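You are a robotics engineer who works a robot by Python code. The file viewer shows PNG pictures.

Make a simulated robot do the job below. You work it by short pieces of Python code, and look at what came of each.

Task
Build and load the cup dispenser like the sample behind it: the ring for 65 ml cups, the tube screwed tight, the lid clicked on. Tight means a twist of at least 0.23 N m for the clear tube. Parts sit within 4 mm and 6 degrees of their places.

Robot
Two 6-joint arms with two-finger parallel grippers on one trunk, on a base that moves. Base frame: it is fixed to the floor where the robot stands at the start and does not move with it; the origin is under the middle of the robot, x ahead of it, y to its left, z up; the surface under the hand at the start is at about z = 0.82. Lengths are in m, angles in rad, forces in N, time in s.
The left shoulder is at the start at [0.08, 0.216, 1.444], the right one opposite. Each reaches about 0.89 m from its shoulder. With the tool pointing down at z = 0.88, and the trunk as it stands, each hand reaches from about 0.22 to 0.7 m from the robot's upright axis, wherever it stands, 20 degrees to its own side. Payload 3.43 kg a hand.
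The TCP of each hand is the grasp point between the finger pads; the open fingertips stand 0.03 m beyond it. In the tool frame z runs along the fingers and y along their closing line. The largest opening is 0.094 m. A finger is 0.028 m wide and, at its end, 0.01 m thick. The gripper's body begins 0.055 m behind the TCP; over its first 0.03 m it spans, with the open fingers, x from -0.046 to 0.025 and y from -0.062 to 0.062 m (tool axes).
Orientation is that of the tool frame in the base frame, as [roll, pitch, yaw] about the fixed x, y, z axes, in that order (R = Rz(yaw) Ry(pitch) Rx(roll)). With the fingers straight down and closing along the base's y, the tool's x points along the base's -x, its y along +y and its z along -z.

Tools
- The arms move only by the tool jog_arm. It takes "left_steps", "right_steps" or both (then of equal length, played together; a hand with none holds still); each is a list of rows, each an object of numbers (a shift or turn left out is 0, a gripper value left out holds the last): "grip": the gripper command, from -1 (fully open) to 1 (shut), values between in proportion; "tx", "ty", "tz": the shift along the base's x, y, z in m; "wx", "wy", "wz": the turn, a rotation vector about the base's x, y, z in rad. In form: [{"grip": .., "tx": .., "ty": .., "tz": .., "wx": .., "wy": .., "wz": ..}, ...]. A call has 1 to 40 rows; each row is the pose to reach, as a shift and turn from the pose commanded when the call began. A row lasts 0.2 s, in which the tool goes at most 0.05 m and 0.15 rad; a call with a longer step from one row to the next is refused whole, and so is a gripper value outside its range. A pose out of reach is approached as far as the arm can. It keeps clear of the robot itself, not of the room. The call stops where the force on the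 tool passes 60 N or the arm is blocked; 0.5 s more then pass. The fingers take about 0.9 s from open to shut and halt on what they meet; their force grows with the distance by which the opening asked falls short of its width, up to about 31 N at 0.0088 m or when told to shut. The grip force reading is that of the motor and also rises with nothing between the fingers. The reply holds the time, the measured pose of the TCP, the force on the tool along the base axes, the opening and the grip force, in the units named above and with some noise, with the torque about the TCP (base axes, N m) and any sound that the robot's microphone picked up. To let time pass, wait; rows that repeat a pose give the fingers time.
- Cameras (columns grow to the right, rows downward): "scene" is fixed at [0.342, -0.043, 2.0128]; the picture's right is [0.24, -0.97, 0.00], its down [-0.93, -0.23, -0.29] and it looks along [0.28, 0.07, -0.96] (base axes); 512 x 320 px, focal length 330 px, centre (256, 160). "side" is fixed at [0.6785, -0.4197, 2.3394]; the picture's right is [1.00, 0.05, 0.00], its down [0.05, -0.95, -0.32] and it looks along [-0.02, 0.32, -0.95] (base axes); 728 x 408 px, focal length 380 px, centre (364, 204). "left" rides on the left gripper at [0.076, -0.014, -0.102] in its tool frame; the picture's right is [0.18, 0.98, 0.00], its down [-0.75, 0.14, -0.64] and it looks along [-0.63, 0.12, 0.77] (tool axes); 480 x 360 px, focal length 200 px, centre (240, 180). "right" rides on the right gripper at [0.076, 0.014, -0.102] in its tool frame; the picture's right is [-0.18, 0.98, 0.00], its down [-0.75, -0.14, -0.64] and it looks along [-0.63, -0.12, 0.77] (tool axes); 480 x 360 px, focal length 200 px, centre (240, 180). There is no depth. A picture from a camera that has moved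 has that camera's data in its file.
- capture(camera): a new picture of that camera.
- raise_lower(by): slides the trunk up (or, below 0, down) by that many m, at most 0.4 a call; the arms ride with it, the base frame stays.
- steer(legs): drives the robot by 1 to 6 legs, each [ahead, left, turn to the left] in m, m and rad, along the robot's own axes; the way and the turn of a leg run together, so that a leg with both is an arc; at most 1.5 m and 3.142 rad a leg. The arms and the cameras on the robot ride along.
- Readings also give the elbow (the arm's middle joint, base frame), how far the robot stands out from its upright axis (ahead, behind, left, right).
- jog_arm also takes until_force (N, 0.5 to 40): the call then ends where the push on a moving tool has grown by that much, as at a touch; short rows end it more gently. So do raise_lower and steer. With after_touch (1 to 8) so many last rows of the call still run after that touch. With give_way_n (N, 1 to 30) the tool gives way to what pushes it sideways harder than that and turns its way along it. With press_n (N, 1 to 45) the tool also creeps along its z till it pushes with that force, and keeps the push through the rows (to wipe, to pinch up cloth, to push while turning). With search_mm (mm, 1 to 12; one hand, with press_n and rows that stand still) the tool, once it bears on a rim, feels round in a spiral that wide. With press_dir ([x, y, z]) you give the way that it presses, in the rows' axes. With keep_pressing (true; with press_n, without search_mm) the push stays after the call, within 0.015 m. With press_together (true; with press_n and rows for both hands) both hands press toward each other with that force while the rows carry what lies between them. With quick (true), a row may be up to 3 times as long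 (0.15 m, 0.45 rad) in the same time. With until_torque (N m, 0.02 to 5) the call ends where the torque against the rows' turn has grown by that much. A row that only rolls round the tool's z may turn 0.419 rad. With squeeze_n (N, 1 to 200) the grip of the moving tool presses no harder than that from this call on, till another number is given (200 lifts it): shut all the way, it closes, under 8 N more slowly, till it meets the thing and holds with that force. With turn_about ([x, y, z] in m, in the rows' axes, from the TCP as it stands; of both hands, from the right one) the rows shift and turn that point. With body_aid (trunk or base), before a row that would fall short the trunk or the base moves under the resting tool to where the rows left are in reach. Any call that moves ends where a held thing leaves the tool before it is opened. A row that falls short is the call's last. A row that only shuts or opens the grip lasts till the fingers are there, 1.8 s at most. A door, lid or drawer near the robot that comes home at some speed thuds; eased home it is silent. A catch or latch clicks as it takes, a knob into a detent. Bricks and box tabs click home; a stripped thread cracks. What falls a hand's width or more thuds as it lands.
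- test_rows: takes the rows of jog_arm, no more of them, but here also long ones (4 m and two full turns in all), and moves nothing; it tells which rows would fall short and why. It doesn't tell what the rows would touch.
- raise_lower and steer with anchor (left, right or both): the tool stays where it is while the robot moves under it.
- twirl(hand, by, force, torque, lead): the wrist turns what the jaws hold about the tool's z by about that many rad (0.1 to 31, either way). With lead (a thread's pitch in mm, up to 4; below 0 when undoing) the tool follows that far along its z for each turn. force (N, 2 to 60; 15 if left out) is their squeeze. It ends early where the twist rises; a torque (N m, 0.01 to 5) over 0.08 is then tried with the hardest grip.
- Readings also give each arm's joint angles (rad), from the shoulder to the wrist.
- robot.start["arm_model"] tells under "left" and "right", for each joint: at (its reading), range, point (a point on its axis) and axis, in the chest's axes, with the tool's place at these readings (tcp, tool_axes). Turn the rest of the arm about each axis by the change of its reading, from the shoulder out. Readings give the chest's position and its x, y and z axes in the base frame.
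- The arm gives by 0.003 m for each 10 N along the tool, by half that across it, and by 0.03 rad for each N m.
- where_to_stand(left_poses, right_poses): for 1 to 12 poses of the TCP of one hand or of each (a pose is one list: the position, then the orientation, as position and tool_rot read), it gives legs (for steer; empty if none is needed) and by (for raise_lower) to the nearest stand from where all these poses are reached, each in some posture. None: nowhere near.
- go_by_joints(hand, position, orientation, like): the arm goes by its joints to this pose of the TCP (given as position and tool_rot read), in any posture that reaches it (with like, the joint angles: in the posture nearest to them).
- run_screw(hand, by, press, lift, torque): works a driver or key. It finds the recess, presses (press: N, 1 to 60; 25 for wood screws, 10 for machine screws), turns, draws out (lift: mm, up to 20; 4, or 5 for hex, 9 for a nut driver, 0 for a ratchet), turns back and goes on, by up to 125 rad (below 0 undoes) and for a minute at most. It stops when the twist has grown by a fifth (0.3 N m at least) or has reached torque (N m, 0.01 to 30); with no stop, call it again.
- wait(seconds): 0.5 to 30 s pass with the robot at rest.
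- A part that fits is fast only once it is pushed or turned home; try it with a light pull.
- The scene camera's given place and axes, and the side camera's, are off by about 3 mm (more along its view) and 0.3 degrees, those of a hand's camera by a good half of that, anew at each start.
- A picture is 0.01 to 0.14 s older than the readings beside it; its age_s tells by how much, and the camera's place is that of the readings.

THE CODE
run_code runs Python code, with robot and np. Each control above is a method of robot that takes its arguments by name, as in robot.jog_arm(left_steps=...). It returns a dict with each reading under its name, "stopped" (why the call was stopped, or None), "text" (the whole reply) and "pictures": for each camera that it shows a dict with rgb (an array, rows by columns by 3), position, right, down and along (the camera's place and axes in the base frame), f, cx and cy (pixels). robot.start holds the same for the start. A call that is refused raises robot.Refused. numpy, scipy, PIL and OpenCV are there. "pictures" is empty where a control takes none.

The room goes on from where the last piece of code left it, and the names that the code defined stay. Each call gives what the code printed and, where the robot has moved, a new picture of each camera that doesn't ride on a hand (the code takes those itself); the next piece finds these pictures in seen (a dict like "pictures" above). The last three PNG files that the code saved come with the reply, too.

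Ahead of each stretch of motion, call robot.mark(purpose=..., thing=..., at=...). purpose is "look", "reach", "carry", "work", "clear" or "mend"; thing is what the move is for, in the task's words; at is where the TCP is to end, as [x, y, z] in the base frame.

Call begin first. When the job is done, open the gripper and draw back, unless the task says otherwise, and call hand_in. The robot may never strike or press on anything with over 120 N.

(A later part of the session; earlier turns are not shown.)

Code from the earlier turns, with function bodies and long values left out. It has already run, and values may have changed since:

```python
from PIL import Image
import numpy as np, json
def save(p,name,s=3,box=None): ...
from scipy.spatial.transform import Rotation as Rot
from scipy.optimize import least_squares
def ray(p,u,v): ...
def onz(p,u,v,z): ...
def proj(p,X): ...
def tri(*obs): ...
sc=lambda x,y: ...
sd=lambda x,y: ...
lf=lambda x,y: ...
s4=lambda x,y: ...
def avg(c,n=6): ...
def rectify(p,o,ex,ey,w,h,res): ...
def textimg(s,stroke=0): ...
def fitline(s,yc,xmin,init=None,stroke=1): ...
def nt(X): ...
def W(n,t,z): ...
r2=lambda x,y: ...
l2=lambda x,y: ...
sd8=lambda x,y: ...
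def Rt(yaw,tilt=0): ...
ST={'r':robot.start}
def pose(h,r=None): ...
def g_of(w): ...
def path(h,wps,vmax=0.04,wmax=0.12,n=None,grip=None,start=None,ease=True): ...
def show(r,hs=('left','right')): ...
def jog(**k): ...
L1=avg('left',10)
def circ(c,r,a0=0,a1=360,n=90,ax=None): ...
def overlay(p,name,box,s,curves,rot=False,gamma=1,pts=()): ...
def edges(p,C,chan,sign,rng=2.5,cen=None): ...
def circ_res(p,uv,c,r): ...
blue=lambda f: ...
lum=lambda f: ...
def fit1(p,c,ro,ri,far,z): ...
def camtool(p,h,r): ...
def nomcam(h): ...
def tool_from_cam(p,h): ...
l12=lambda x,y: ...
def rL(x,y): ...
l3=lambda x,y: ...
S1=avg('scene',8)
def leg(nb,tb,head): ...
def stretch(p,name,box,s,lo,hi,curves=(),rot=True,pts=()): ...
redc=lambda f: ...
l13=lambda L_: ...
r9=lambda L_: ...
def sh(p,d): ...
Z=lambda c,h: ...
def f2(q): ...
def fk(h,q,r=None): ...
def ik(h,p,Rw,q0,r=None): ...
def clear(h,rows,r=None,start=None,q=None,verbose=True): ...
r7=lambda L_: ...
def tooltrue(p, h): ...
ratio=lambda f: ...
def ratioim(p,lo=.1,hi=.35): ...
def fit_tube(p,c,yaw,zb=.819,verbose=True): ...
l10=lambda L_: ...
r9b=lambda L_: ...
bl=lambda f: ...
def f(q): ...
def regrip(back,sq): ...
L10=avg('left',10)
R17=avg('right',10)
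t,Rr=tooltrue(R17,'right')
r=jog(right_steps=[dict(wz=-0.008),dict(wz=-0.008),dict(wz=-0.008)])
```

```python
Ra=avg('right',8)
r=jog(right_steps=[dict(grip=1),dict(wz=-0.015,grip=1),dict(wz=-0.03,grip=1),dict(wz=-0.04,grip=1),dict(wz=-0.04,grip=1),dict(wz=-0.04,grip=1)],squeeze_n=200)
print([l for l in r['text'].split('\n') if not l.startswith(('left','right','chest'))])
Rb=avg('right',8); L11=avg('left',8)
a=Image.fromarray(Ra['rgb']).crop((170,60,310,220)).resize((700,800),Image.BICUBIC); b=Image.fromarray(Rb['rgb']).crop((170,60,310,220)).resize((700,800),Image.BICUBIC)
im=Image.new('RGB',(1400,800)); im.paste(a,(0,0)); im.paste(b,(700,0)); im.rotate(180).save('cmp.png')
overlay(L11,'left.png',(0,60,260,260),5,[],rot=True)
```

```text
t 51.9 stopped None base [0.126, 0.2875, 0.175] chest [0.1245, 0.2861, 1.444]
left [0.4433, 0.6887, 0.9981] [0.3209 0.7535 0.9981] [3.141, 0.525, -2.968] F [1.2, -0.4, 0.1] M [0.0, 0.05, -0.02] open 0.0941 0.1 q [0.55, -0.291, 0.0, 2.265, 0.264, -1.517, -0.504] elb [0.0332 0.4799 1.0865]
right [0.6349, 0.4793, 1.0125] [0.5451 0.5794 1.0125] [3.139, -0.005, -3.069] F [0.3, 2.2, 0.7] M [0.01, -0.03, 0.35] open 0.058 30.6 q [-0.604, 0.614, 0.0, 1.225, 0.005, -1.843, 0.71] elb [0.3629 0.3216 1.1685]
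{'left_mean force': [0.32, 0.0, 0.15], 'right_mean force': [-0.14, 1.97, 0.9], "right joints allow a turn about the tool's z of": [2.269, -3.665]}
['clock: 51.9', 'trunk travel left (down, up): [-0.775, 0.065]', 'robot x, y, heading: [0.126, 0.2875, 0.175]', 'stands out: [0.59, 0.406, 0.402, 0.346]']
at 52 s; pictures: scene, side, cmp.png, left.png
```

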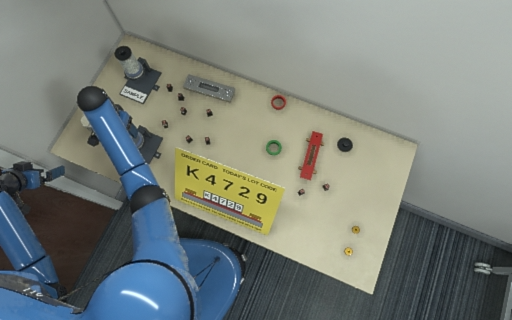

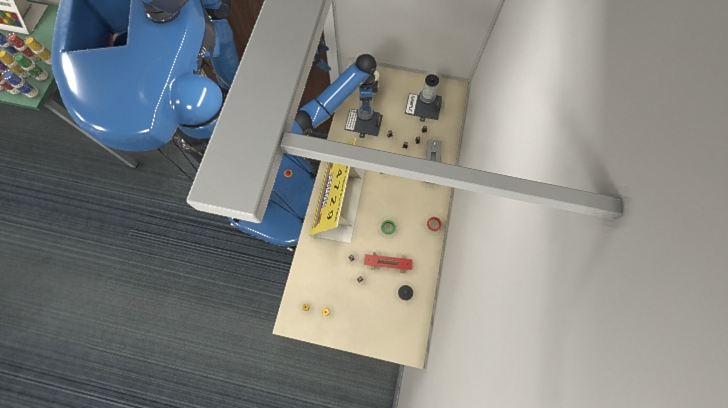

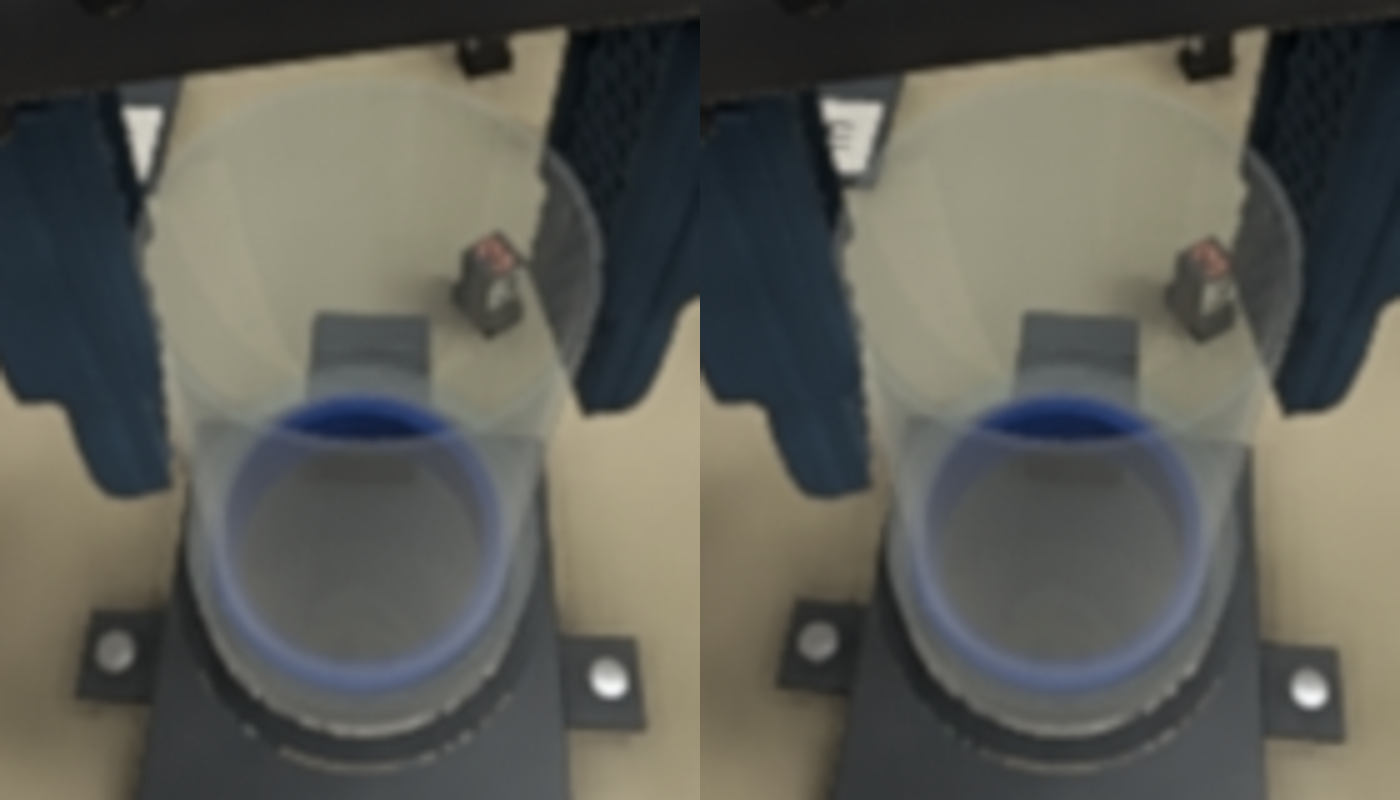

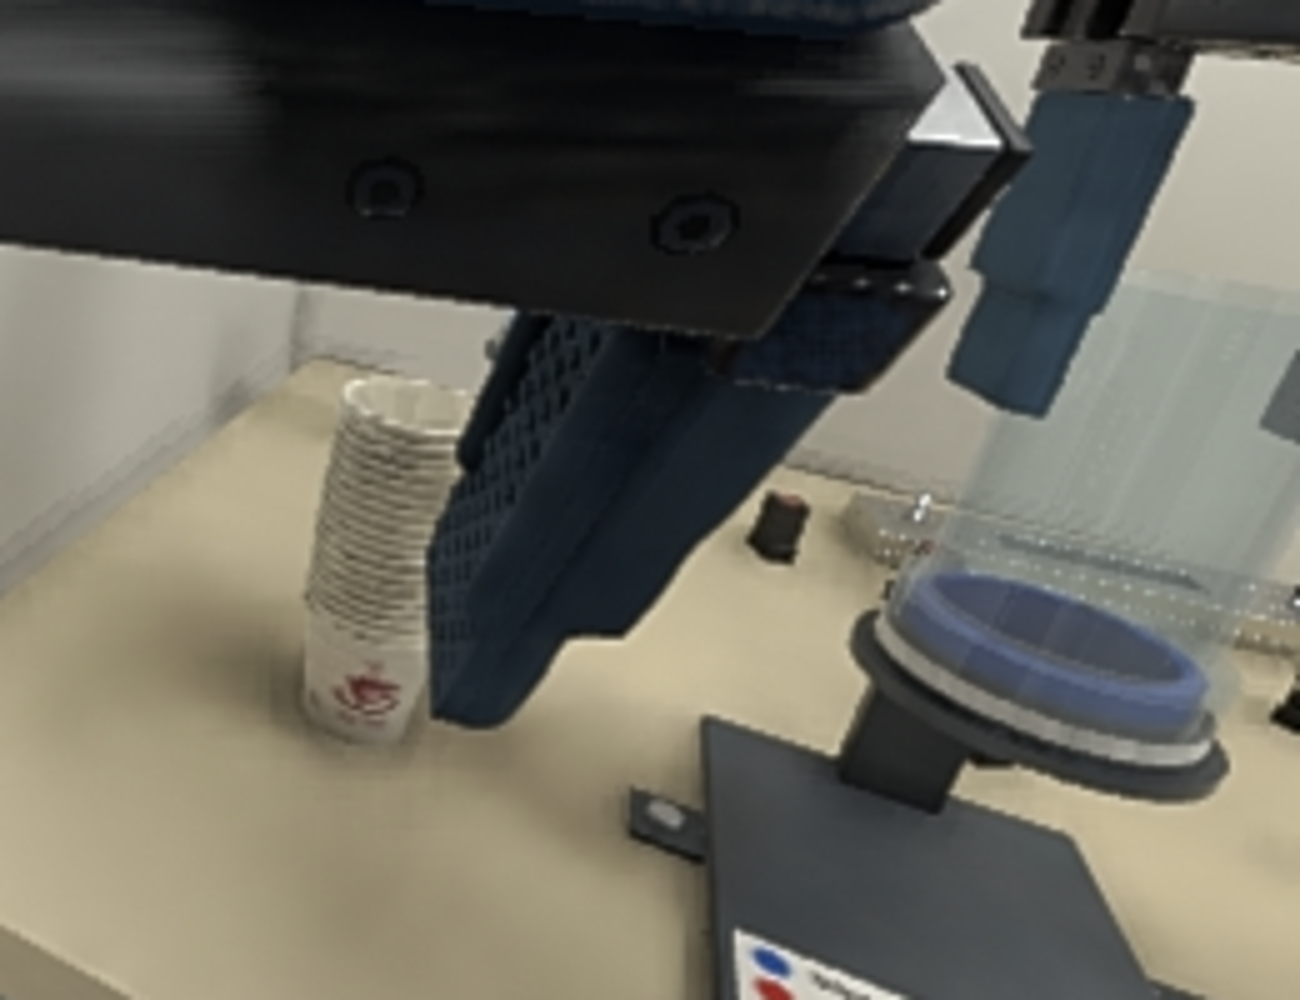

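```python
tubeTCP=pose('right')[0].copy()
a36=lambda L_:np.array([(410-x/3.6,220-y/3.6) for x,y in L_]); a5=lambda L_:np.array([(260-x/5,260-y/5) for x,y in L_])
T1=a36([(72,55),(90,38),(130,29),(85,76),(125,83),(165,80)]);B1=a36([(175,375),(215,382),(255,373)]);M1=a36([(123,275),(160,292),(210,294),(260,278),(284,240)])
T2=a5([(343,393),(365,379),(420,381),(470,392),(360,417),(400,430),(450,436)]);B2=a5([(310,722),(345,738),(390,742)]);M2=a5([(305,595),(340,622),(400,640)])
Ts=np.array([(70+x/12,105+y/12) for x,y in [(128,185),(160,115),(230,95),(290,125),(303,175),(270,240),(205,265),(150,240)]])
def f(q):
    c=q[:3]
    return np.r_[circ_res(L1,T1,c,q[3]),circ_res(L11,T2,c,q[3]),circ_res(L1,B1,np.r_[c[:2],.819],q[4]),circ_res(L11,B2,np.r_[c[:2],.819],q[4]),circ_res(L1,M1,np.r_[c[:2],q[5]],q[3]),circ_res(L11,M2,np.r_[c[:2],q[5]],q[3]),circ_res(S1,Ts,c,q[3])*.5]
s=least_squares(f,[0.663,0.643,0.945,.027,.019,.865],x_scale=.001,loss='soft_l1'); cq=s.x; print(cq,np.std(s.fun),nt(cq[:3]))
cur=[circ(cq[:3],cq[3]),circ(np.r_[cq[:2],.819],cq[4]),circ(np.r_[cq[:2],cq[5]],cq[3])]
overlay(L1,'a.png',(320,105,400,220),8,cur,rot=True); overlay(L11,'b.png',(0,90,220,220),6,cur+[circ([0.6355,0.4785,1.012],.03)],rot=True)
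# tube top in the right hand's picture
t,Rr=tooltrue(Rb,'right'); pts=np.array([(310-x/5,220-y/5) for x,y in [(300,88),(370,78),(440,88),(510,120),(560,160),(595,215),(603,260),(240,110),(180,160),(150,205)]]); pin=np.array([(310-x/5,220-y/5) for x,y in [(300,430),(370,440),(430,435)]])
s=least_squares(lambda q:np.r_[circ_res(Rb,pts,q[:3],.0301),circ_res(Rb,pin,q[:3],q[3]),(q[3]-.0283)/.001*.3],np.r_[t,.028],x_scale=.001); print('tube top',s.x,np.std(s.fun),Rr.T@(s.x[:3]-t),t)
```

```text
[0.6621 0.6476 0.9416 0.0268 0.0189 0.8665] 0.6479396508647824 [0.5435 0.7499 0.9416]
tube top [0.6373 0.4753 1.0103 0.0285] 0.1703532638170566 [-0.0028 -0.0009  0.0016] [0.6344 0.476  1.0119]
at 52 s; pictures: a.png, b.png
```

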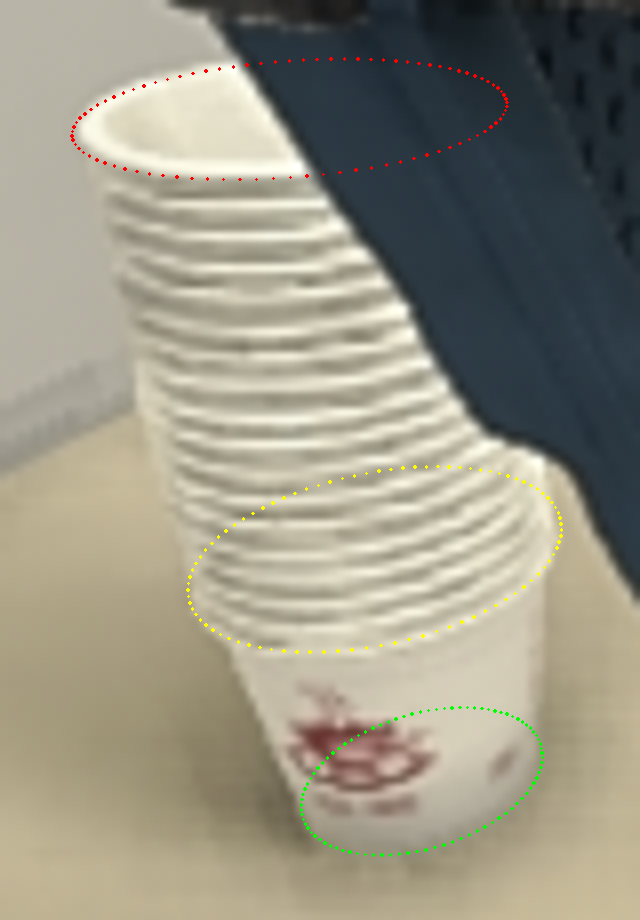

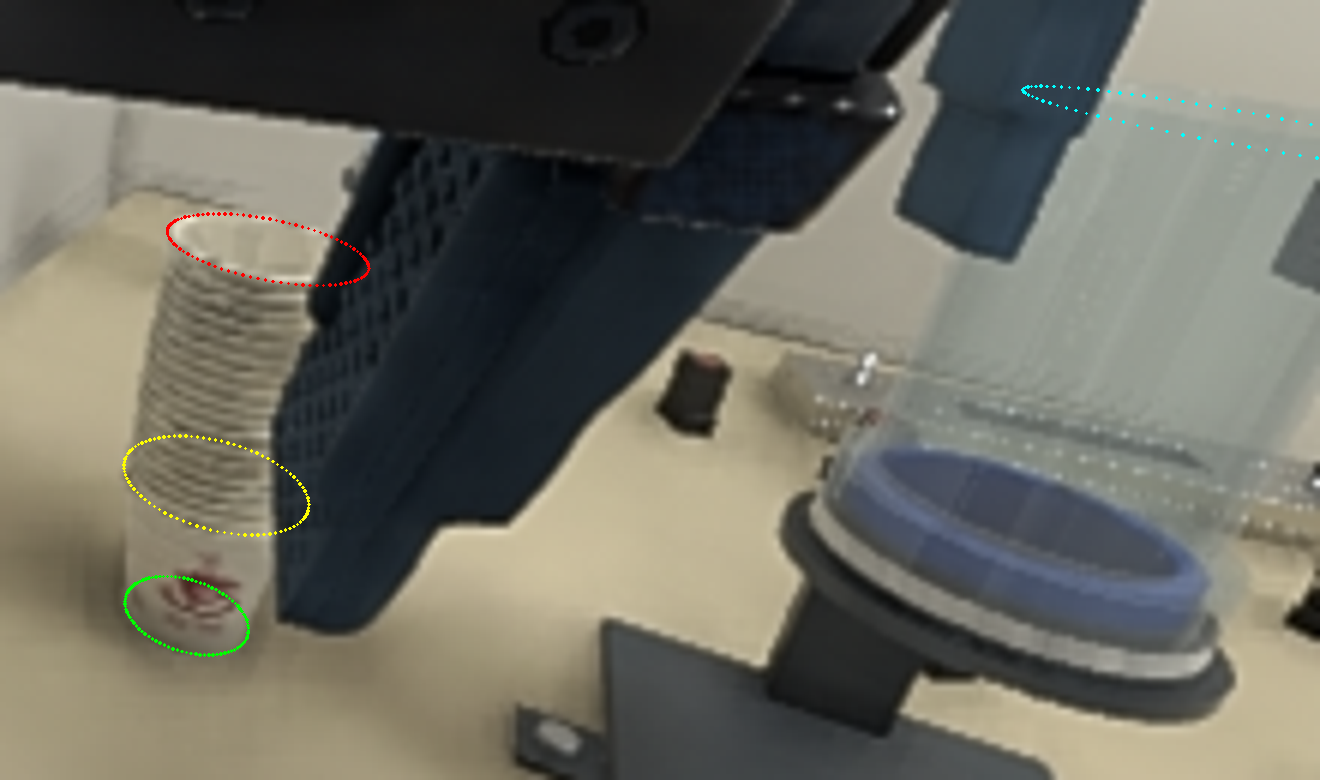

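```python
tubeC=np.array([0.6355,0.4785,1.011])
for tl in (28,30,32,35):
    Rc=Rt(0,tl); gp=np.array([0.658,0.6476,0.9536]); hv=np.array([0.6315,0.4785,1.156])
    p0,Rr=pose('left')
    rows=[]
    for p in [gp-0.05*Rc[:,2],gp,gp+[0,0,.12],np.array([0.645,0.57,1.156]),hv,hv-[0,0,.11]]:
        rows.append(dict(zip(['tx','ty','tz','wx','wy','wz'],map(float,np.r_[p-p0,Rot.from_matrix(Rc@Rr.T).as_rotvec()]))))
    print(tl,robot.test_rows(left_steps=rows[:4])['text'][:200]); 
    q=np.array(ST['r']['left_joint angles']); q,e=ik('left',hv,Rc,q); print(q,e)
print('lid',onz(*s4(1220,498),.832),onz(*sd8(925,941),.832))
p0,Rr=pose('right'); st=(p0+[0,0,.045],Rr)
parkR=W(0.765,-0.04,1.02)
rp=path('right',[(W(0.66,0.49,1.06),Rt(0)),(W(0.77,0.27,1.04),Rt(-12)),(parkR,Rt(-20))],start=st)
print(clear('right',rp,start=st)[0])
```

```text
28 left hand would fall short: row 4 (row 4: the arm would meet the other arm; short by 0.018 m and 0.0 rad; no clear posture reaches the last pose from here; it does with the base -0.1 m ahead and 0.0 t
[-0.2677  0.3112  0.      2.163  -0.0467 -1.987   0.0611] 1.1046458886666889e-13
30 left hand would fall short: row 4 (row 4: the arm would meet the other arm; short by 0.018 m and 0.0 rad; no clear posture reaches the last pose from here; it does with the base -0.1 m ahead and 0.0 t
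[-0.2693  0.2909  0.      2.1808 -0.0498 -1.9497  0.0613] 3.889597561033062e-14
32 left hand would fall short: row 4 (row 4: the arm would meet the other arm; short by 0.018 m and 0.0 rad; no clear posture reaches the last pose from here; it does with the base 0.1 m ahead and 0.0 to
[-0.2708  0.2702  0.      2.1976 -0.0529 -1.911   0.0618] 1.489381971108927e-14
35 left hand would fall short: row 4 (row 4: the arm would meet the other arm; short by 0.018 m and 0.0 rad; no clear posture reaches the last pose from here; it does with the base 0.1 m ahead and 0.0 to
[-0.2732  0.2386  0.      2.2208 -0.0576 -1.8505  0.0628] 7.129350342712199e-15
lid [ 0.8328 -0.2713  0.832 ] [ 0.8322 -0.2643  0.832 ]
[0.5622 0.5696 1.0583] [-0.57  0.65  0.    1.3   0.01 -1.96  0.68] err 0.0000 arm 0.177 hand 0.140
[0.5957 0.5485 1.0594] [-0.5   0.67  0.    1.28  0.   -1.95  0.63] err 0.0000 arm 0.164 hand 0.126
[0.6272 0.5245 1.0599] [-0.43  0.68  0.    1.25  0.   -1.94  0.58] err 0.0000 arm 0.155 hand 0.120
[0.655  0.4964 1.06  ] [-0.36  0.69  0.    1.25  0.   -1.93  0.53] err 0.0000 arm 0.148 hand 0.121
[0.6785 0.4645 1.0593] [-0.29  0.68  0.    1.25  0.   -1.93  0.49] err 0.0000 arm 0.141 hand 0.115
[0.7005 0.4317 1.0569] [-0.22  0.68  0.    1.25  0.   -1.93  0.46] err 0.0000 arm 0.135 hand 0.115
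[0.7208 0.3978 1.0535] [-0.15  0.68  0.    1.24  0.   -1.92  0.42] err 0.0000 arm 0.130 hand 0.122
[0.739  0.3629 1.0495] [-0.08  0.68  0.    1.23  0.   -1.91  0.39] err 0.0000 arm 0.126 hand 0.130
[0.7544 0.3267 1.0454] [-0.01  0.67  0.    1.22  0.   -1.9   0.36] err 0.0000 arm 0.123 hand 0.137
[0.766  0.289  1.0416] [ 0.06  0.67  0.    1.22  0.   -1.89  0.32] err 0.0000 arm 0.120 hand 0.142
[0.7732 0.2502 1.0385] [ 0.13  0.66  0.    1.23  0.   -1.89  0.27] err 0.0000 arm 0.116 hand 0.144
[0.7786 0.2111 1.0357] [ 0.2   0.65  0.    1.23  0.   -1.88  0.23] err 0.0000 arm 0.114 hand 0.145
[0.7824 0.1718 1.0329] [ 0.27  0.65  0.    1.23  0.   -1.88  0.18] err 0.0000 arm 0.113 hand 0.145
[0.7843 0.1323 1.0302] [ 0.34  0.64  0.    1.23  0.   -1.87  0.13] err 0.0000 arm 0.112 hand 0.144
[0.784  0.0928 1.0277] [ 0.41  0.65  0.    1.22  0.   -1.86  0.08] err 0.0000 arm 0.112 hand 0.141
[0.7815 0.0534 1.0252] [ 0.48  0.65  0.    1.2   0.   -1.85  0.02] err 0.0000 arm 0.113 hand 0.135
[0.7764 0.0142 1.0229] [ 0.55  0.65  0.    1.19  0.   -1.84 -0.04] err 0.0000 arm 0.114 hand 0.130
[ 0.7688 -0.0246  1.0208] [ 0.62  0.66  0.    1.18  0.   -1.83 -0.09] err 0.0000 arm 0.116 hand 0.126
[ 0.765 -0.04   1.02 ] [ 0.65  0.66  0.    1.17  0.   -1.83 -0.12] err 0.0000 arm 0.117 hand 0.127
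[0.1122 0.1152]
at 52 s; pictures: scene, side
```

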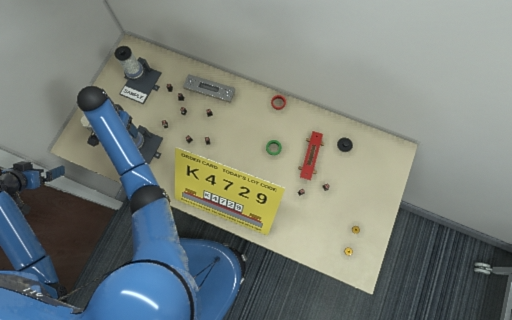

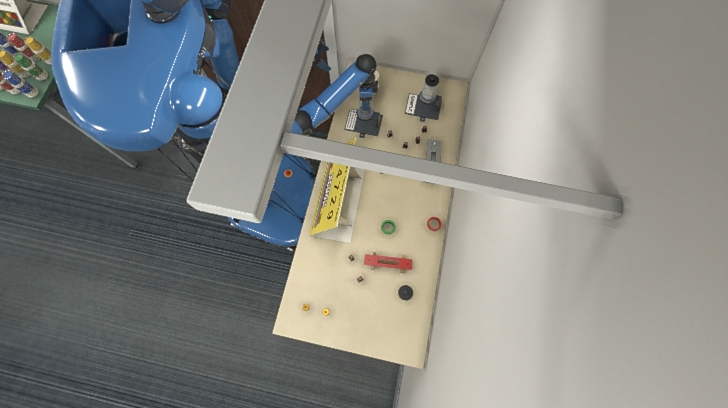

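```python
p0,Rr=pose('right')
robot.mark(purpose='clear',thing='clear tube',at=(p0+[0,0,.043]).tolist())
g=g_of(0.078)
r=jog(right_steps=[dict(grip=g),dict(grip=g,tz=0.018),dict(grip=g,tz=0.043)])
Rc=Rt(0,31); gp=np.array([0.658,0.6476,0.9536]); pre=gp-0.05*Rc[:,2]
rp=path('right',[(W(0.66,0.49,1.058),Rt(0)),(W(0.77,0.27,1.04),Rt(-12)),(parkR,Rt(-20))],vmax=0.045,grip=g_of(0.05))
for w in rp[:2]: w['grip']=g
ll=path('left',[(pre,Rc)],n=9,grip=g_of(0.085)); ll=[dict(grip=-1)]*(len(rp)-len(ll))+ll
t=robot.test_rows(left_steps=ll,right_steps=rp)['text']; print(len(rp),t)
if t.startswith('every'):
    robot.mark(purpose='reach',thing='stack of cups',at=gp.tolist())
    r=jog(left_steps=ll,right_steps=rp)
    L12=avg('left',8)
    cur=[circ(cq[:3],cq[3]),circ(np.r_[cq[:2],.819],cq[4]),circ(np.r_[cq[:2],cq[5]],cq[3])]
    overlay(L12,'left.png',(0,0,480,260),3,[],rot=True); overlay(L12,'l2.png',(180,20,300,170),8,cur,rot=True)
```

```text
t 53.4 stopped None base [0.126, 0.2874, 0.175] chest [0.1244, 0.2862, 1.4433]
left [0.4433, 0.6883, 0.9983] [0.321  0.7532 0.9983] [3.141, 0.525, -2.968] F [0.3, 0.2, -0.4] M [0.03, -0.01, -0.01] open 0.0941 0.0 q [0.55, -0.291, 0.0, 2.265, 0.264, -1.517, -0.504] elb [0.0332 0.4799 1.0865]
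right [0.6326, 0.4789, 1.0549] [0.5429 0.5786 1.0549] [3.139, -0.004, -3.078] F [-0.5, -0.2, -0.5] M [0.02, -0.02, 0.0] open 0.0782 0.1 q [-0.607, 0.641, 0.0, 1.316, 0.005, -1.958, 0.723] elb [0.3635 0.3276 1.1738]
{"right joints allow a turn about the tool's z of": [2.269, -3.665]}
17 every row is in reach
t 57.2 stopped None base [0.126, 0.2874, 0.175] chest [0.1249, 0.2862, 1.4433]
left [0.6333, 0.6459, 0.9948] [0.5154 0.7434 0.9948] [3.136, 0.54, 3.138] F [0.2, 0.4, -0.6] M [-0.03, -0.03, 0.01] open 0.0848 0.1 q [0.178, 0.113, 0.0, 1.84, 0.178, -1.44, -0.333] elb [0.1453 0.5713 1.0899]
right [0.7493, -0.1711, 1.0196] [ 0.7674 -0.0424  1.0196] [-3.141, -0.006, 2.789] F [0.2, 0.1, -0.1] M [-0.01, 0.01, -0.01] open 0.0502 0.0 q [0.646, 0.668, 0.0, 1.154, 0.0, -1.827, -0.117] elb [0.4653 0.0512 1.1824]
{"left joints allow a turn about the tool's z of": [2.618, -3.316], "right joints allow a turn about the tool's z of": [2.967, -2.793]}
at 57 s; pictures: scene, side, left.png, l2.png
```

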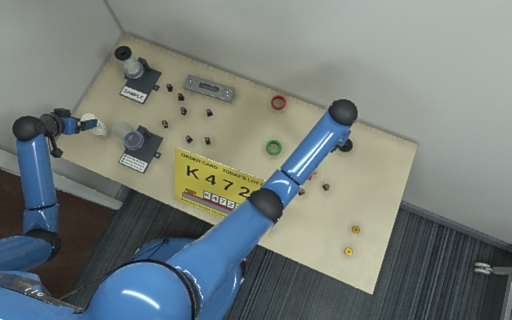

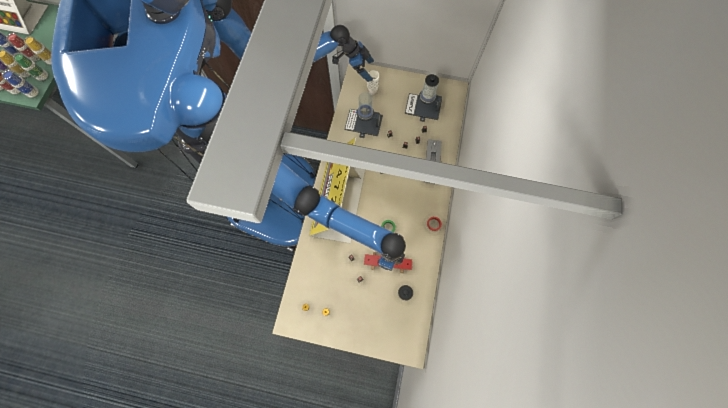

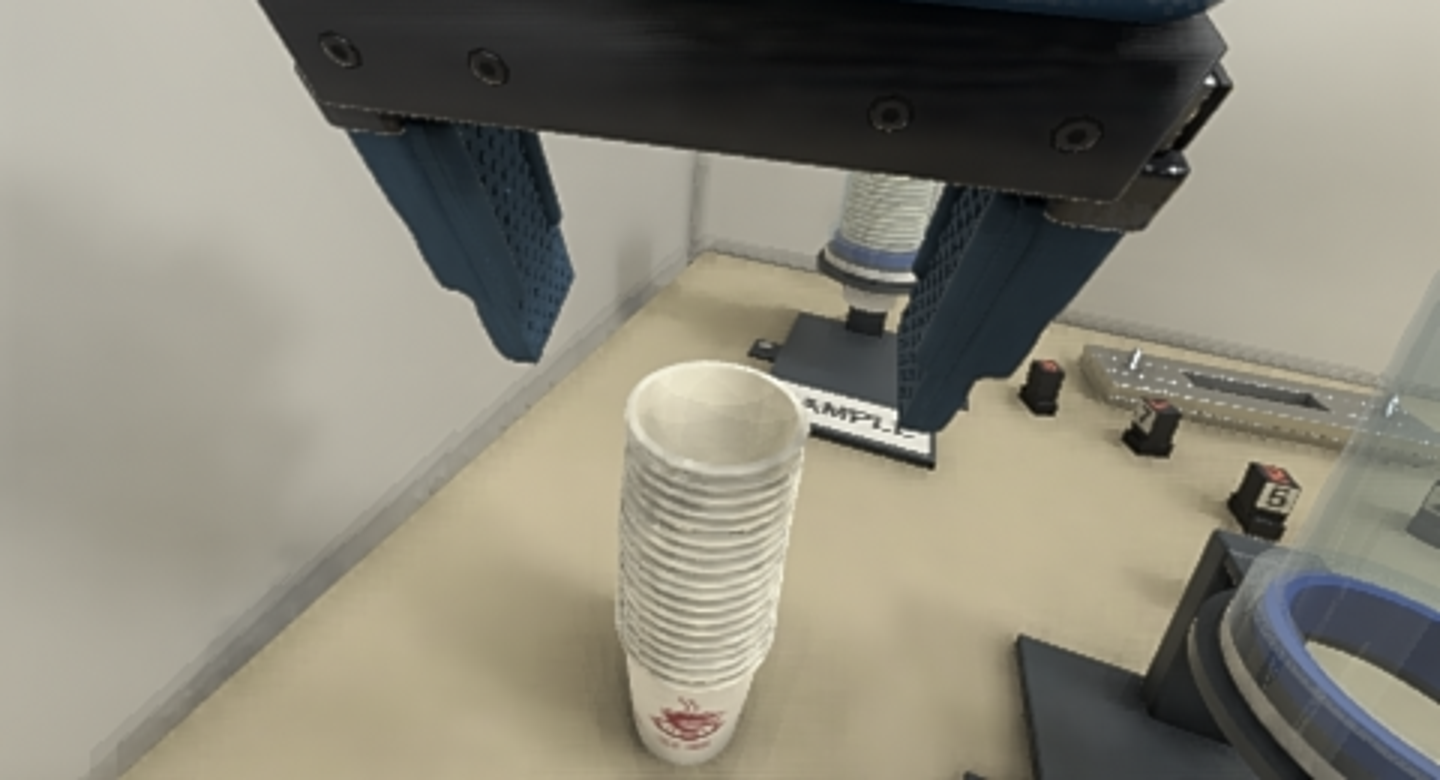

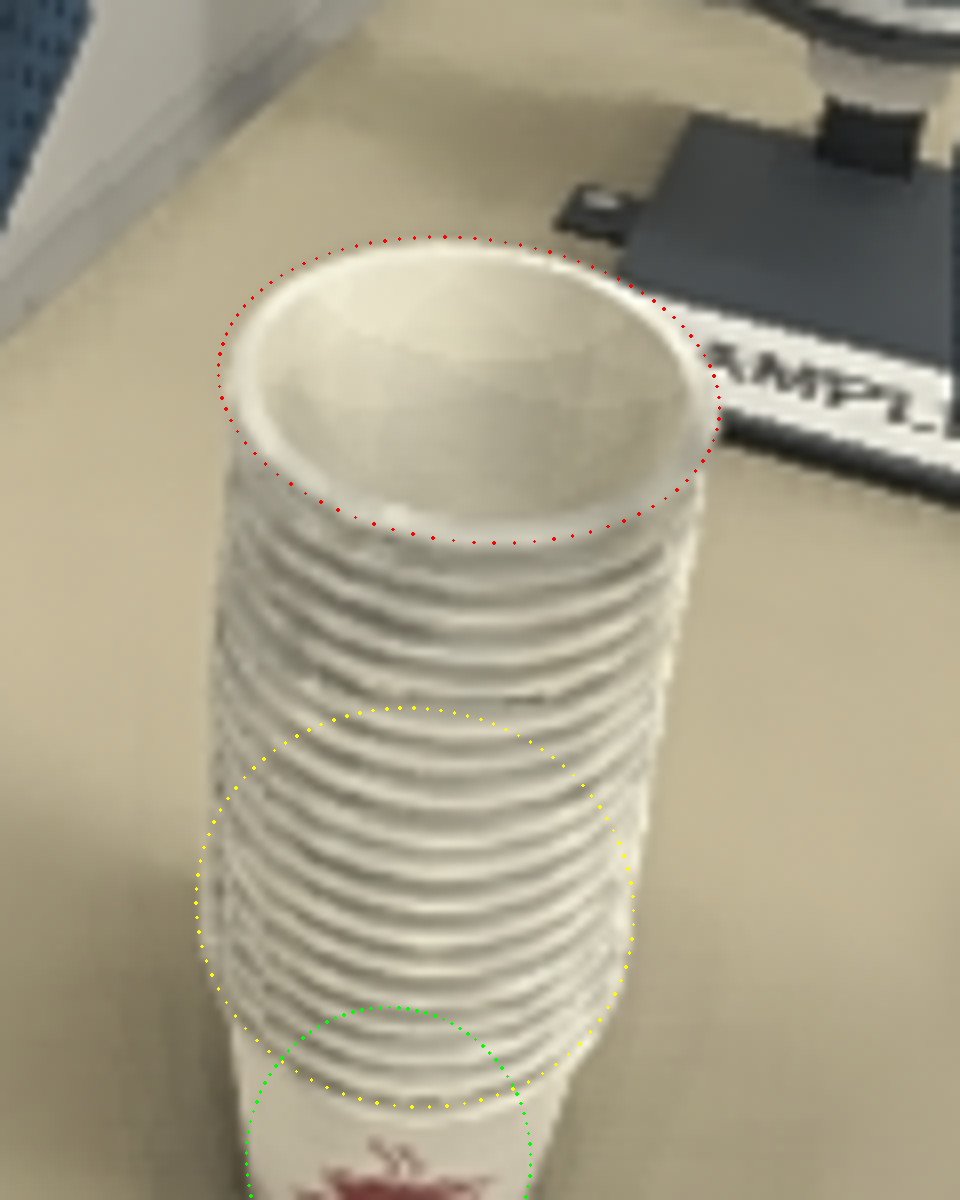

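```python
ncl=nomcam('left')
P4=[onz(ncl,*q,.03) for q in [(301,139.3),(288.7,169.3),(180,116.7),(180.7,148.3)]]; print(np.array(P4),np.mean(P4,0))
mL=np.mean(P4,0)*[1,1,0]
def tooltrue(p,h):
    t,Rr=tool_from_cam(p,h); return t+Rr@(np.array([0.0003,-0.0026,0]) if h=='right' else mL),Rr
a8=lambda L_:np.array([(300-x/8,170-y/8) for x,y in L_])
T3=a8([(227,375),(260,298),(340,255),(440,238),(540,250),(620,285),(718,410),(690,478),(600,528),(490,543),(380,522),(270,457)])
B3=np.array([(480-x/3,260-y/3) for x,y in [(645,748),(665,762),(690,765),(715,755),(733,735)]])
f=lambda q:np.r_[circ_res(L12,T3,q[:3],q[3]),circ_res(L12,B3,np.r_[q[:2],.819],q[4])*.7,(q[2]-.9416)/.001*.3,(q[4]-.019)/.0007*.3]
s=least_squares(f,np.r_[cq[:4],.019],x_scale=.001); print(s.x,np.std(s.fun)); c3=s.x.copy()
t,Rr=tooltrue(L12,'left'); print('tool',t,pose('left')[0]); dG=c3[:3]+[-0.004,0,0.011]-t; print(dG)
```

```text
[[ 0.014   0.0434  0.03  ]
 [-0.014   0.0438  0.03  ]
 [ 0.0149 -0.0441  0.03  ]
 [-0.0102 -0.0436  0.03  ]] [ 0.0012 -0.0001  0.03  ]
[0.6609 0.6472 0.9423 0.0261 0.0189] 0.23041994417344733
tool [0.6327 0.6465 0.9953] [0.6333 0.6459 0.9948]
[ 0.0241  0.0006 -0.042 ]
at 57 s; pictures: none, as the robot has not moved
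```

```python
mL=np.array([0.0003,0,0]); t,Rr=tooltrue(L12,'left'); d=c3[:3]+[-0.004,0,0.0105]-t; print(d)
rows=[dict(tx=d[0]*k,ty=d[1],tz=d[2]*k,grip=g_of(w)) for k,w in [(0.3,0.078),(0.7,0.07),(1,0.064)]]+[dict(tx=d[0],ty=d[1],tz=d[2],grip=1)]
r=jog(left_steps=rows,squeeze_n=12)
L13=avg('left',6)
if abs(r['left_opening']-0.051)<0.004:
    robot.mark(purpose='carry',thing='stack of cups',at=[0.6315,0.4785,1.046])
    r=jog(left_steps=[dict(tz=0.004),dict(tz=0.011),dict(tz=0.02)])
L14=avg('left',8)
overlay(L13,'l1.png',(150,0,330,220),4.5,[],rot=True); overlay(L14,'l2.png',(150,0,330,220),4.5,[],rot=True)
```

```text
[ 0.0234  0.0005 -0.043 ]
t 59.7 stopped None base [0.126, 0.2874, 0.175] chest [0.1247, 0.2862, 1.4433]
left [0.6564, 0.647, 0.9538] [0.538  0.7483 0.9538] [3.138, 0.537, 3.138] F [1.0, 0.4, 1.4] M [0.01, 0.01, 0.0] open 0.0508 11.3 q [0.157, 0.15, 0.0, 1.658, 0.173, -1.3, -0.34] elb [0.1585 0.5807 1.0906]
right [0.7494, -0.1707, 1.0197] [ 0.7674 -0.042   1.0197] [-3.14, -0.006, 2.789] F [0.2, -0.9, 0.4] M [0.01, -0.01, 0.0] open 0.0502 0.0 q [0.646, 0.668, 0.0, 1.154, -0.002, -1.827, -0.115] elb [0.4636 0.0525 1.1829]
{"left joints allow a turn about the tool's z of": [2.618, -3.316]}
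t 60.7 stopped None base [0.126, 0.2874, 0.175] chest [0.1248, 0.2861, 1.4433]
left [0.6562, 0.6471, 0.9742] [0.5378 0.7484 0.9742] [3.139, 0.536, 3.138] F [0.1, -0.7, 0.0] M [0.0, 0.0, 0.0] open 0.0508 11.6 q [0.162, 0.161, 0.0, 1.707, 0.173, -1.36, -0.333] elb [0.1599 0.5785 1.0924]
right [0.7495, -0.1708, 1.0196] [ 0.7676 -0.0421  1.0196] [-3.14, -0.006, 2.789] F [-0.4, -0.1, -0.1] M [-0.03, 0.01, -0.03] open 0.0502 0.0 q [0.646, 0.668, 0.0, 1.154, -0.002, -1.827, -0.115] elb [0.4636 0.0525 1.1829]
{"left joints allow a turn about the tool's z of": [2.618, -3.316]}
at 61 s; pictures: scene, side, l1.png, l2.png
```

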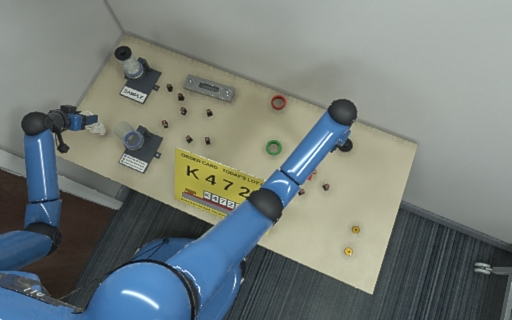

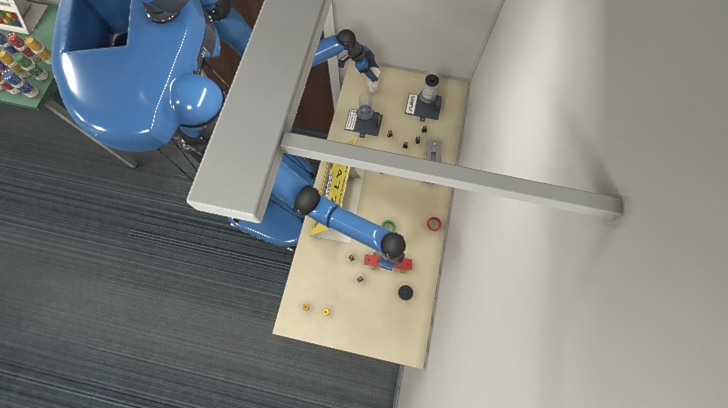

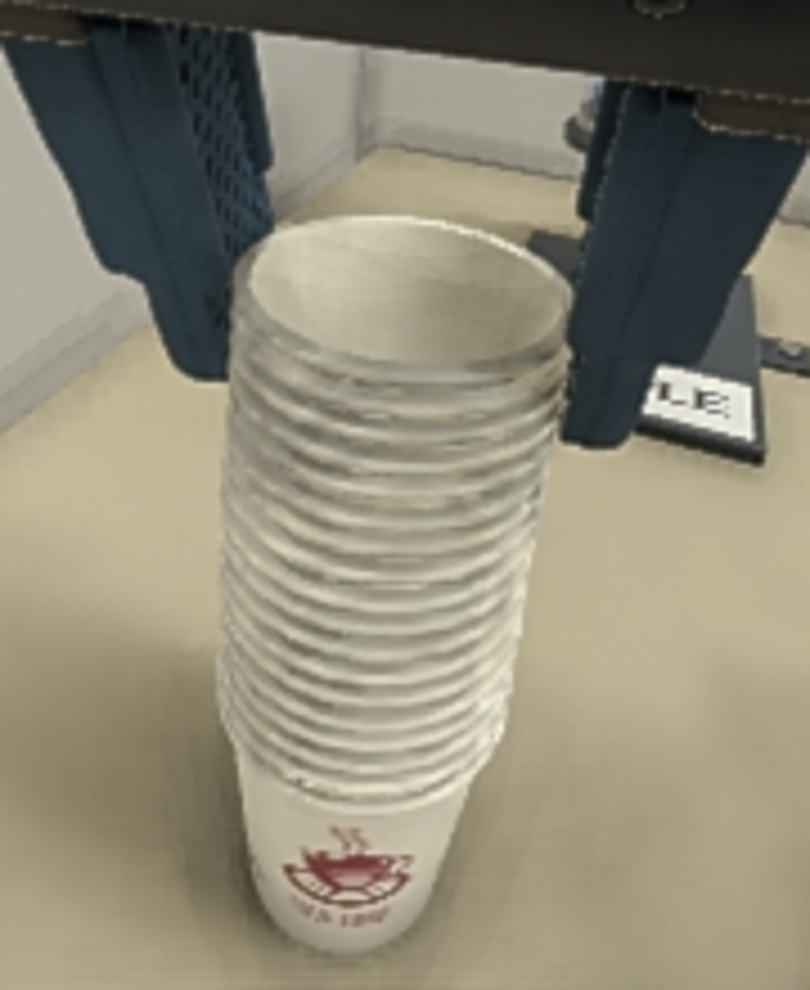

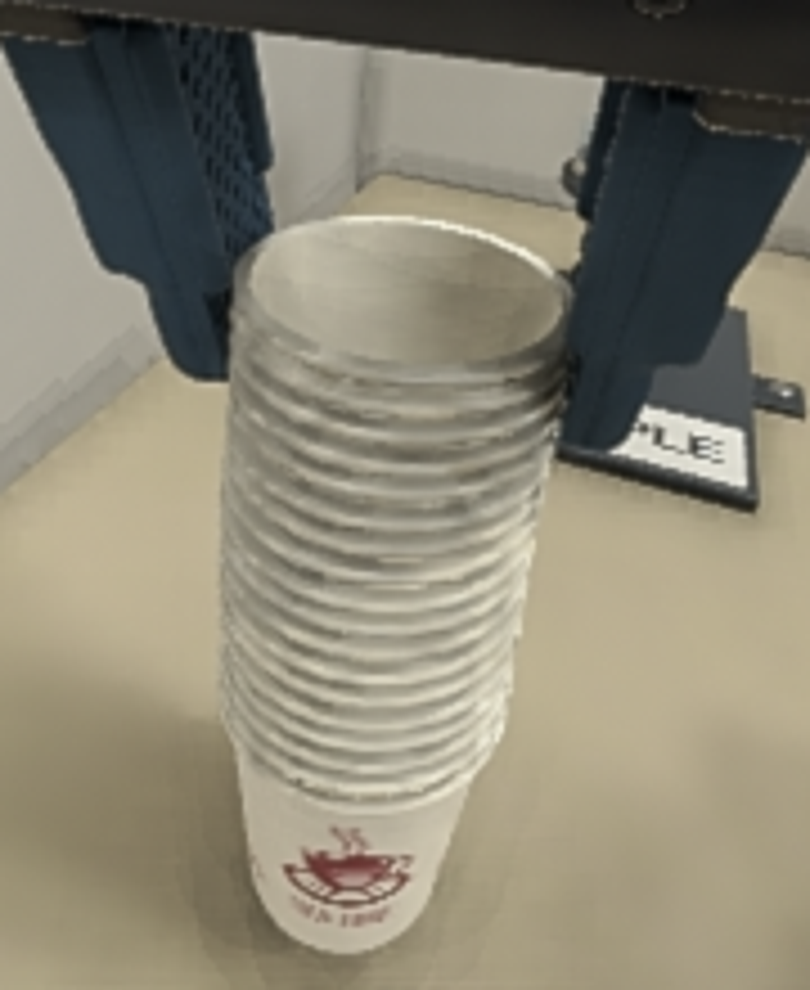

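```python
hv=np.array([0.631,0.479,1.155])
ll=path('left',[(np.array([0.652,0.635,1.085]),None),(np.array([0.642,0.575,1.152]),None),(np.array([0.634,0.51,1.16]),None),(hv,None)],vmax=0.032)
t=robot.test_rows(left_steps=ll)['text']; print(len(ll),t)
if t.startswith('every'):
    r=jog(left_steps=ll)
    L15=avg('left',10); S3=avg('scene',6); D3=avg('side',6)
    overlay(L15,'l1.png',(170,0,330,200),6,[circ(tubeC,.03),circ([0.6355,0.4785,.9205],.0297)],rot=True)
    overlay(D3,'d.png',(325,55,405,145),10,[circ(tubeC,.03)])
```

```text
11 every row is in reach
t 63.2 stopped None base [0.126, 0.2874, 0.175] chest [0.1248, 0.286, 1.4433]
left [0.6331, 0.4802, 1.152] [0.5431 0.58   1.152 ] [3.139, 0.537, 3.14] F [-0.5, 0.0, 0.1] M [0.04, -0.01, 0.01] open 0.0508 11.5 q [-0.264, 0.276, 0.0, 2.189, -0.049, -1.929, 0.054] elb [0.213  0.5437 1.1067]
right [0.7498, -0.1711, 1.0201] [ 0.7679 -0.0423  1.0201] [-3.14, -0.006, 2.789] F [0.2, 0.1, 0.1] M [0.04, 0.01, 0.0] open 0.0502 0.0 q [0.646, 0.67, 0.0, 1.154, -0.002, -1.827, -0.115] elb [0.4643 0.0514 1.1832]
{"left joints allow a turn about the tool's z of": [2.967, -2.793]}
at 63 s; pictures: scene, side, l1.png, d.png
```

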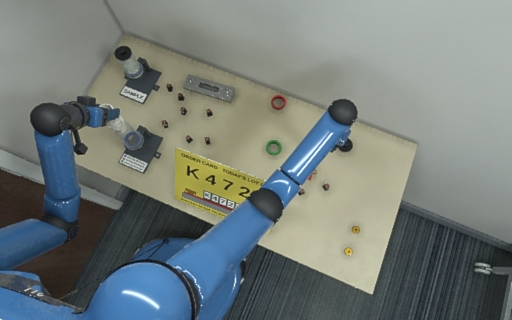

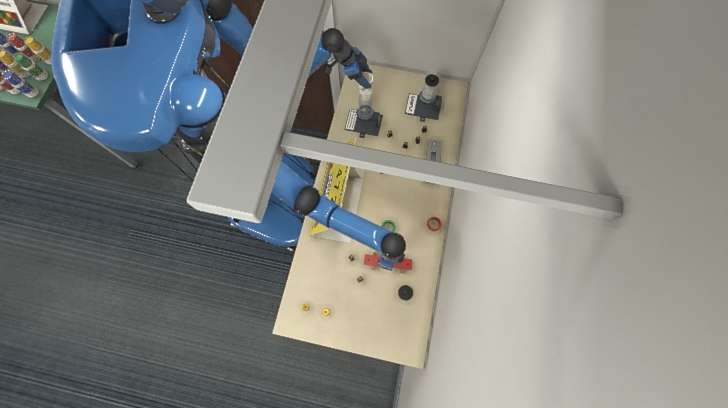

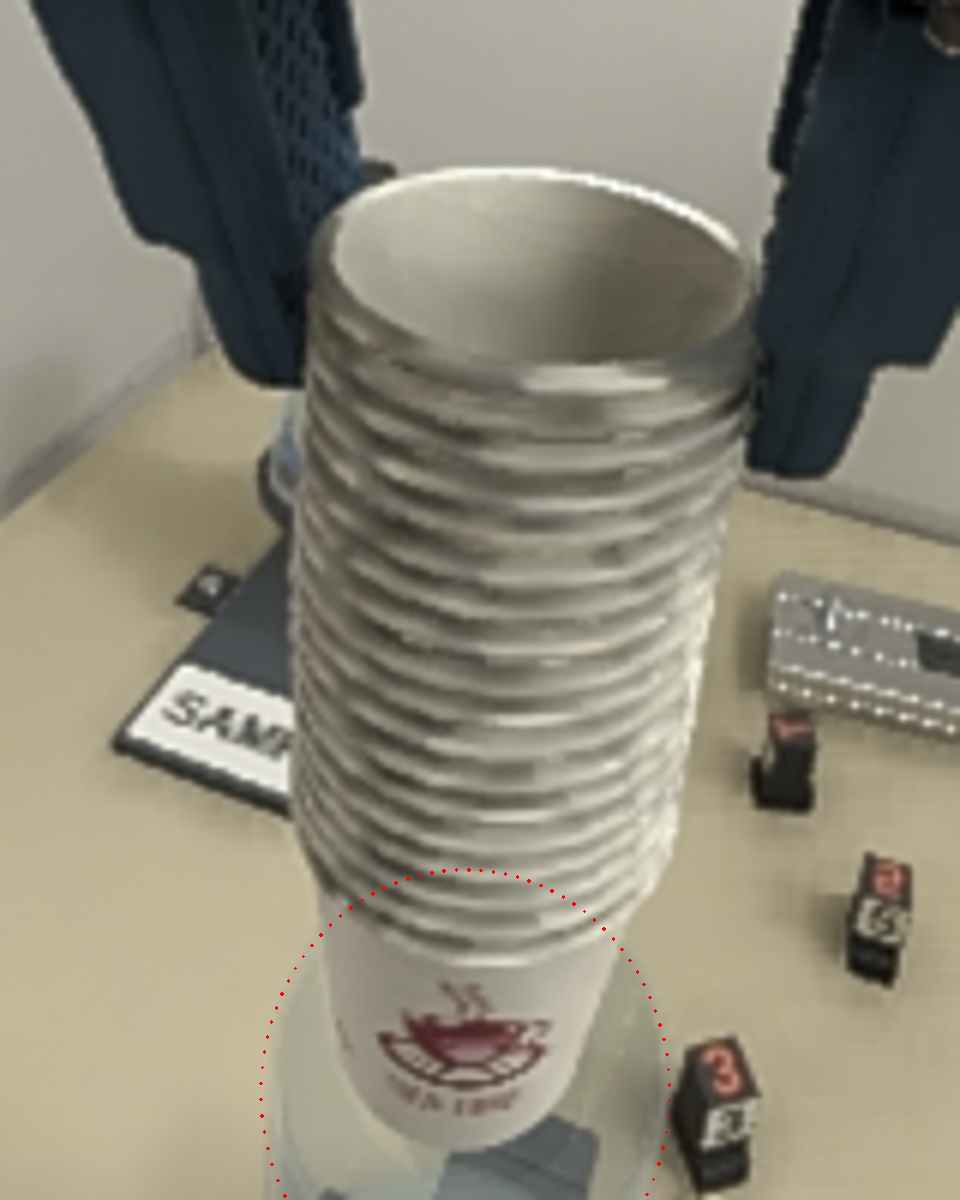

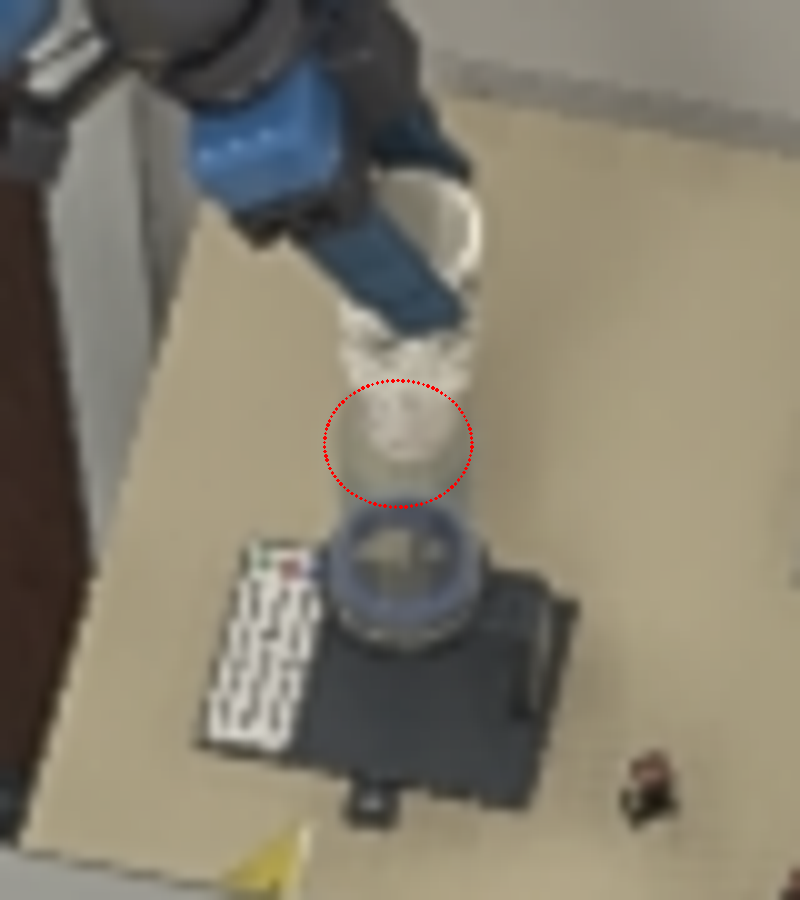

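```python
a6=lambda L_:np.array([(330-x/6,200-y/6) for x,y in L_])
T4=a6([(308,255),(345,200),(420,173),(500,167),(600,178),(690,208),(745,250),(757,300),(700,362),(600,385),(500,378),(400,345),(335,300)])
M4=a6([(300,850),(350,915),(420,955),(490,967),(560,955),(620,918),(668,860)])
B4=a6([(370,1120),(410,1147),(460,1152),(510,1140),(550,1110)])
K4=a6([(312,950),(280,1010),(264,1090),(270,1160),(635,950),(662,1020),(672,1090),(664,1160)])
def fs(p,T_,M_,B_,K_):
    def f(q):
        c=q[:3]; ax=np.array([q[3],q[4],-1.]); 
        return np.r_[circ_res(p,T_,c,.0261),circ_res(p,M_,c+ax*q[5],.0261),circ_res(p,B_,c+ax*.1233,.0189) if B_ is not None else [],circ_res(p,K_,np.r_[q[6:8],1.011],.0301),q[3:5]/.01*.3,(q[5]-.076)/.001*.3]
    t,_=tooltrue(p,'left'); s=least_squares(f,np.r_[t+[.004,0,-.011],0,0,.076,.6355,.4785],x_scale=.001); q=s.x
    print('top',q[:3],'tilt',q[3:5],q[5],'tube',q[6:8],np.std(s.fun),'tool',t); return q
q=fs(L15,T4,M4,B4,K4); low=q[:2]+q[3:5]*q[5]; off=q[6:8]-low; print('off',off)
off=np.clip(off,-.004,.004)
rows=[dict(tx=float(off[0]),ty=float(off[1]),tz=z) for z in (-0.006,-0.018,-0.031,-0.038)]
r=jog(left_steps=rows)
L16=avg('left',10)
overlay(L16,'l1.png',(170,0,330,200),6,[circ(tubeC,.0301)],rot=True); overlay(ratioim(L16,.0,.4),'l2.png',(190,0,310,110),9,[],rot=True)
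```

```text
top [0.6391 0.4808 1.1412] tilt [-0.0128  0.0004] 0.07796985866712139 tube [0.6357 0.478 ] 0.4722696511439054 tool [0.6321 0.4803 1.1534]
off [-0.0024 -0.0029]
t 64.4 stopped None base [0.126, 0.2874, 0.175] chest [0.1248, 0.286, 1.4433]
left [0.6289, 0.4776, 1.1165] [0.5394 0.5767 1.1165] [3.139, 0.537, -3.141] F [-0.1, -0.5, 0.2] M [-0.01, -0.03, 0.0] open 0.0508 12.0 q [-0.274, 0.201, 0.0, 2.149, -0.052, -1.813, 0.068] elb [0.1837 0.5406 1.0957]
right [0.7497, -0.1711, 1.0201] [ 0.7678 -0.0423  1.0201] [-3.14, -0.006, 2.789] F [-0.5, -0.6, -0.7] M [-0.02, 0.02, -0.02] open 0.0502 0.0 q [0.646, 0.67, 0.0, 1.154, -0.002, -1.827, -0.115] elb [0.4643 0.0514 1.1832]
{"left joints allow a turn about the tool's z of": [2.967, -2.793]}
code27:7: RuntimeWarning: invalid value encountered in divide
  ratio=lambda f:(f[...,0]-f[...,2])/f.mean(2)
code28:8: RuntimeWarning: invalid value encountered in cast
  q=dict(p); q['rgb']=np.repeat((np.clip((ratio(p['f32'])-lo)/(hi-lo),0,1)*255).astype(np.uint8)[...,None],3,2); return q
at 64 s; pictures: scene, side, l1.png, l2.png
```

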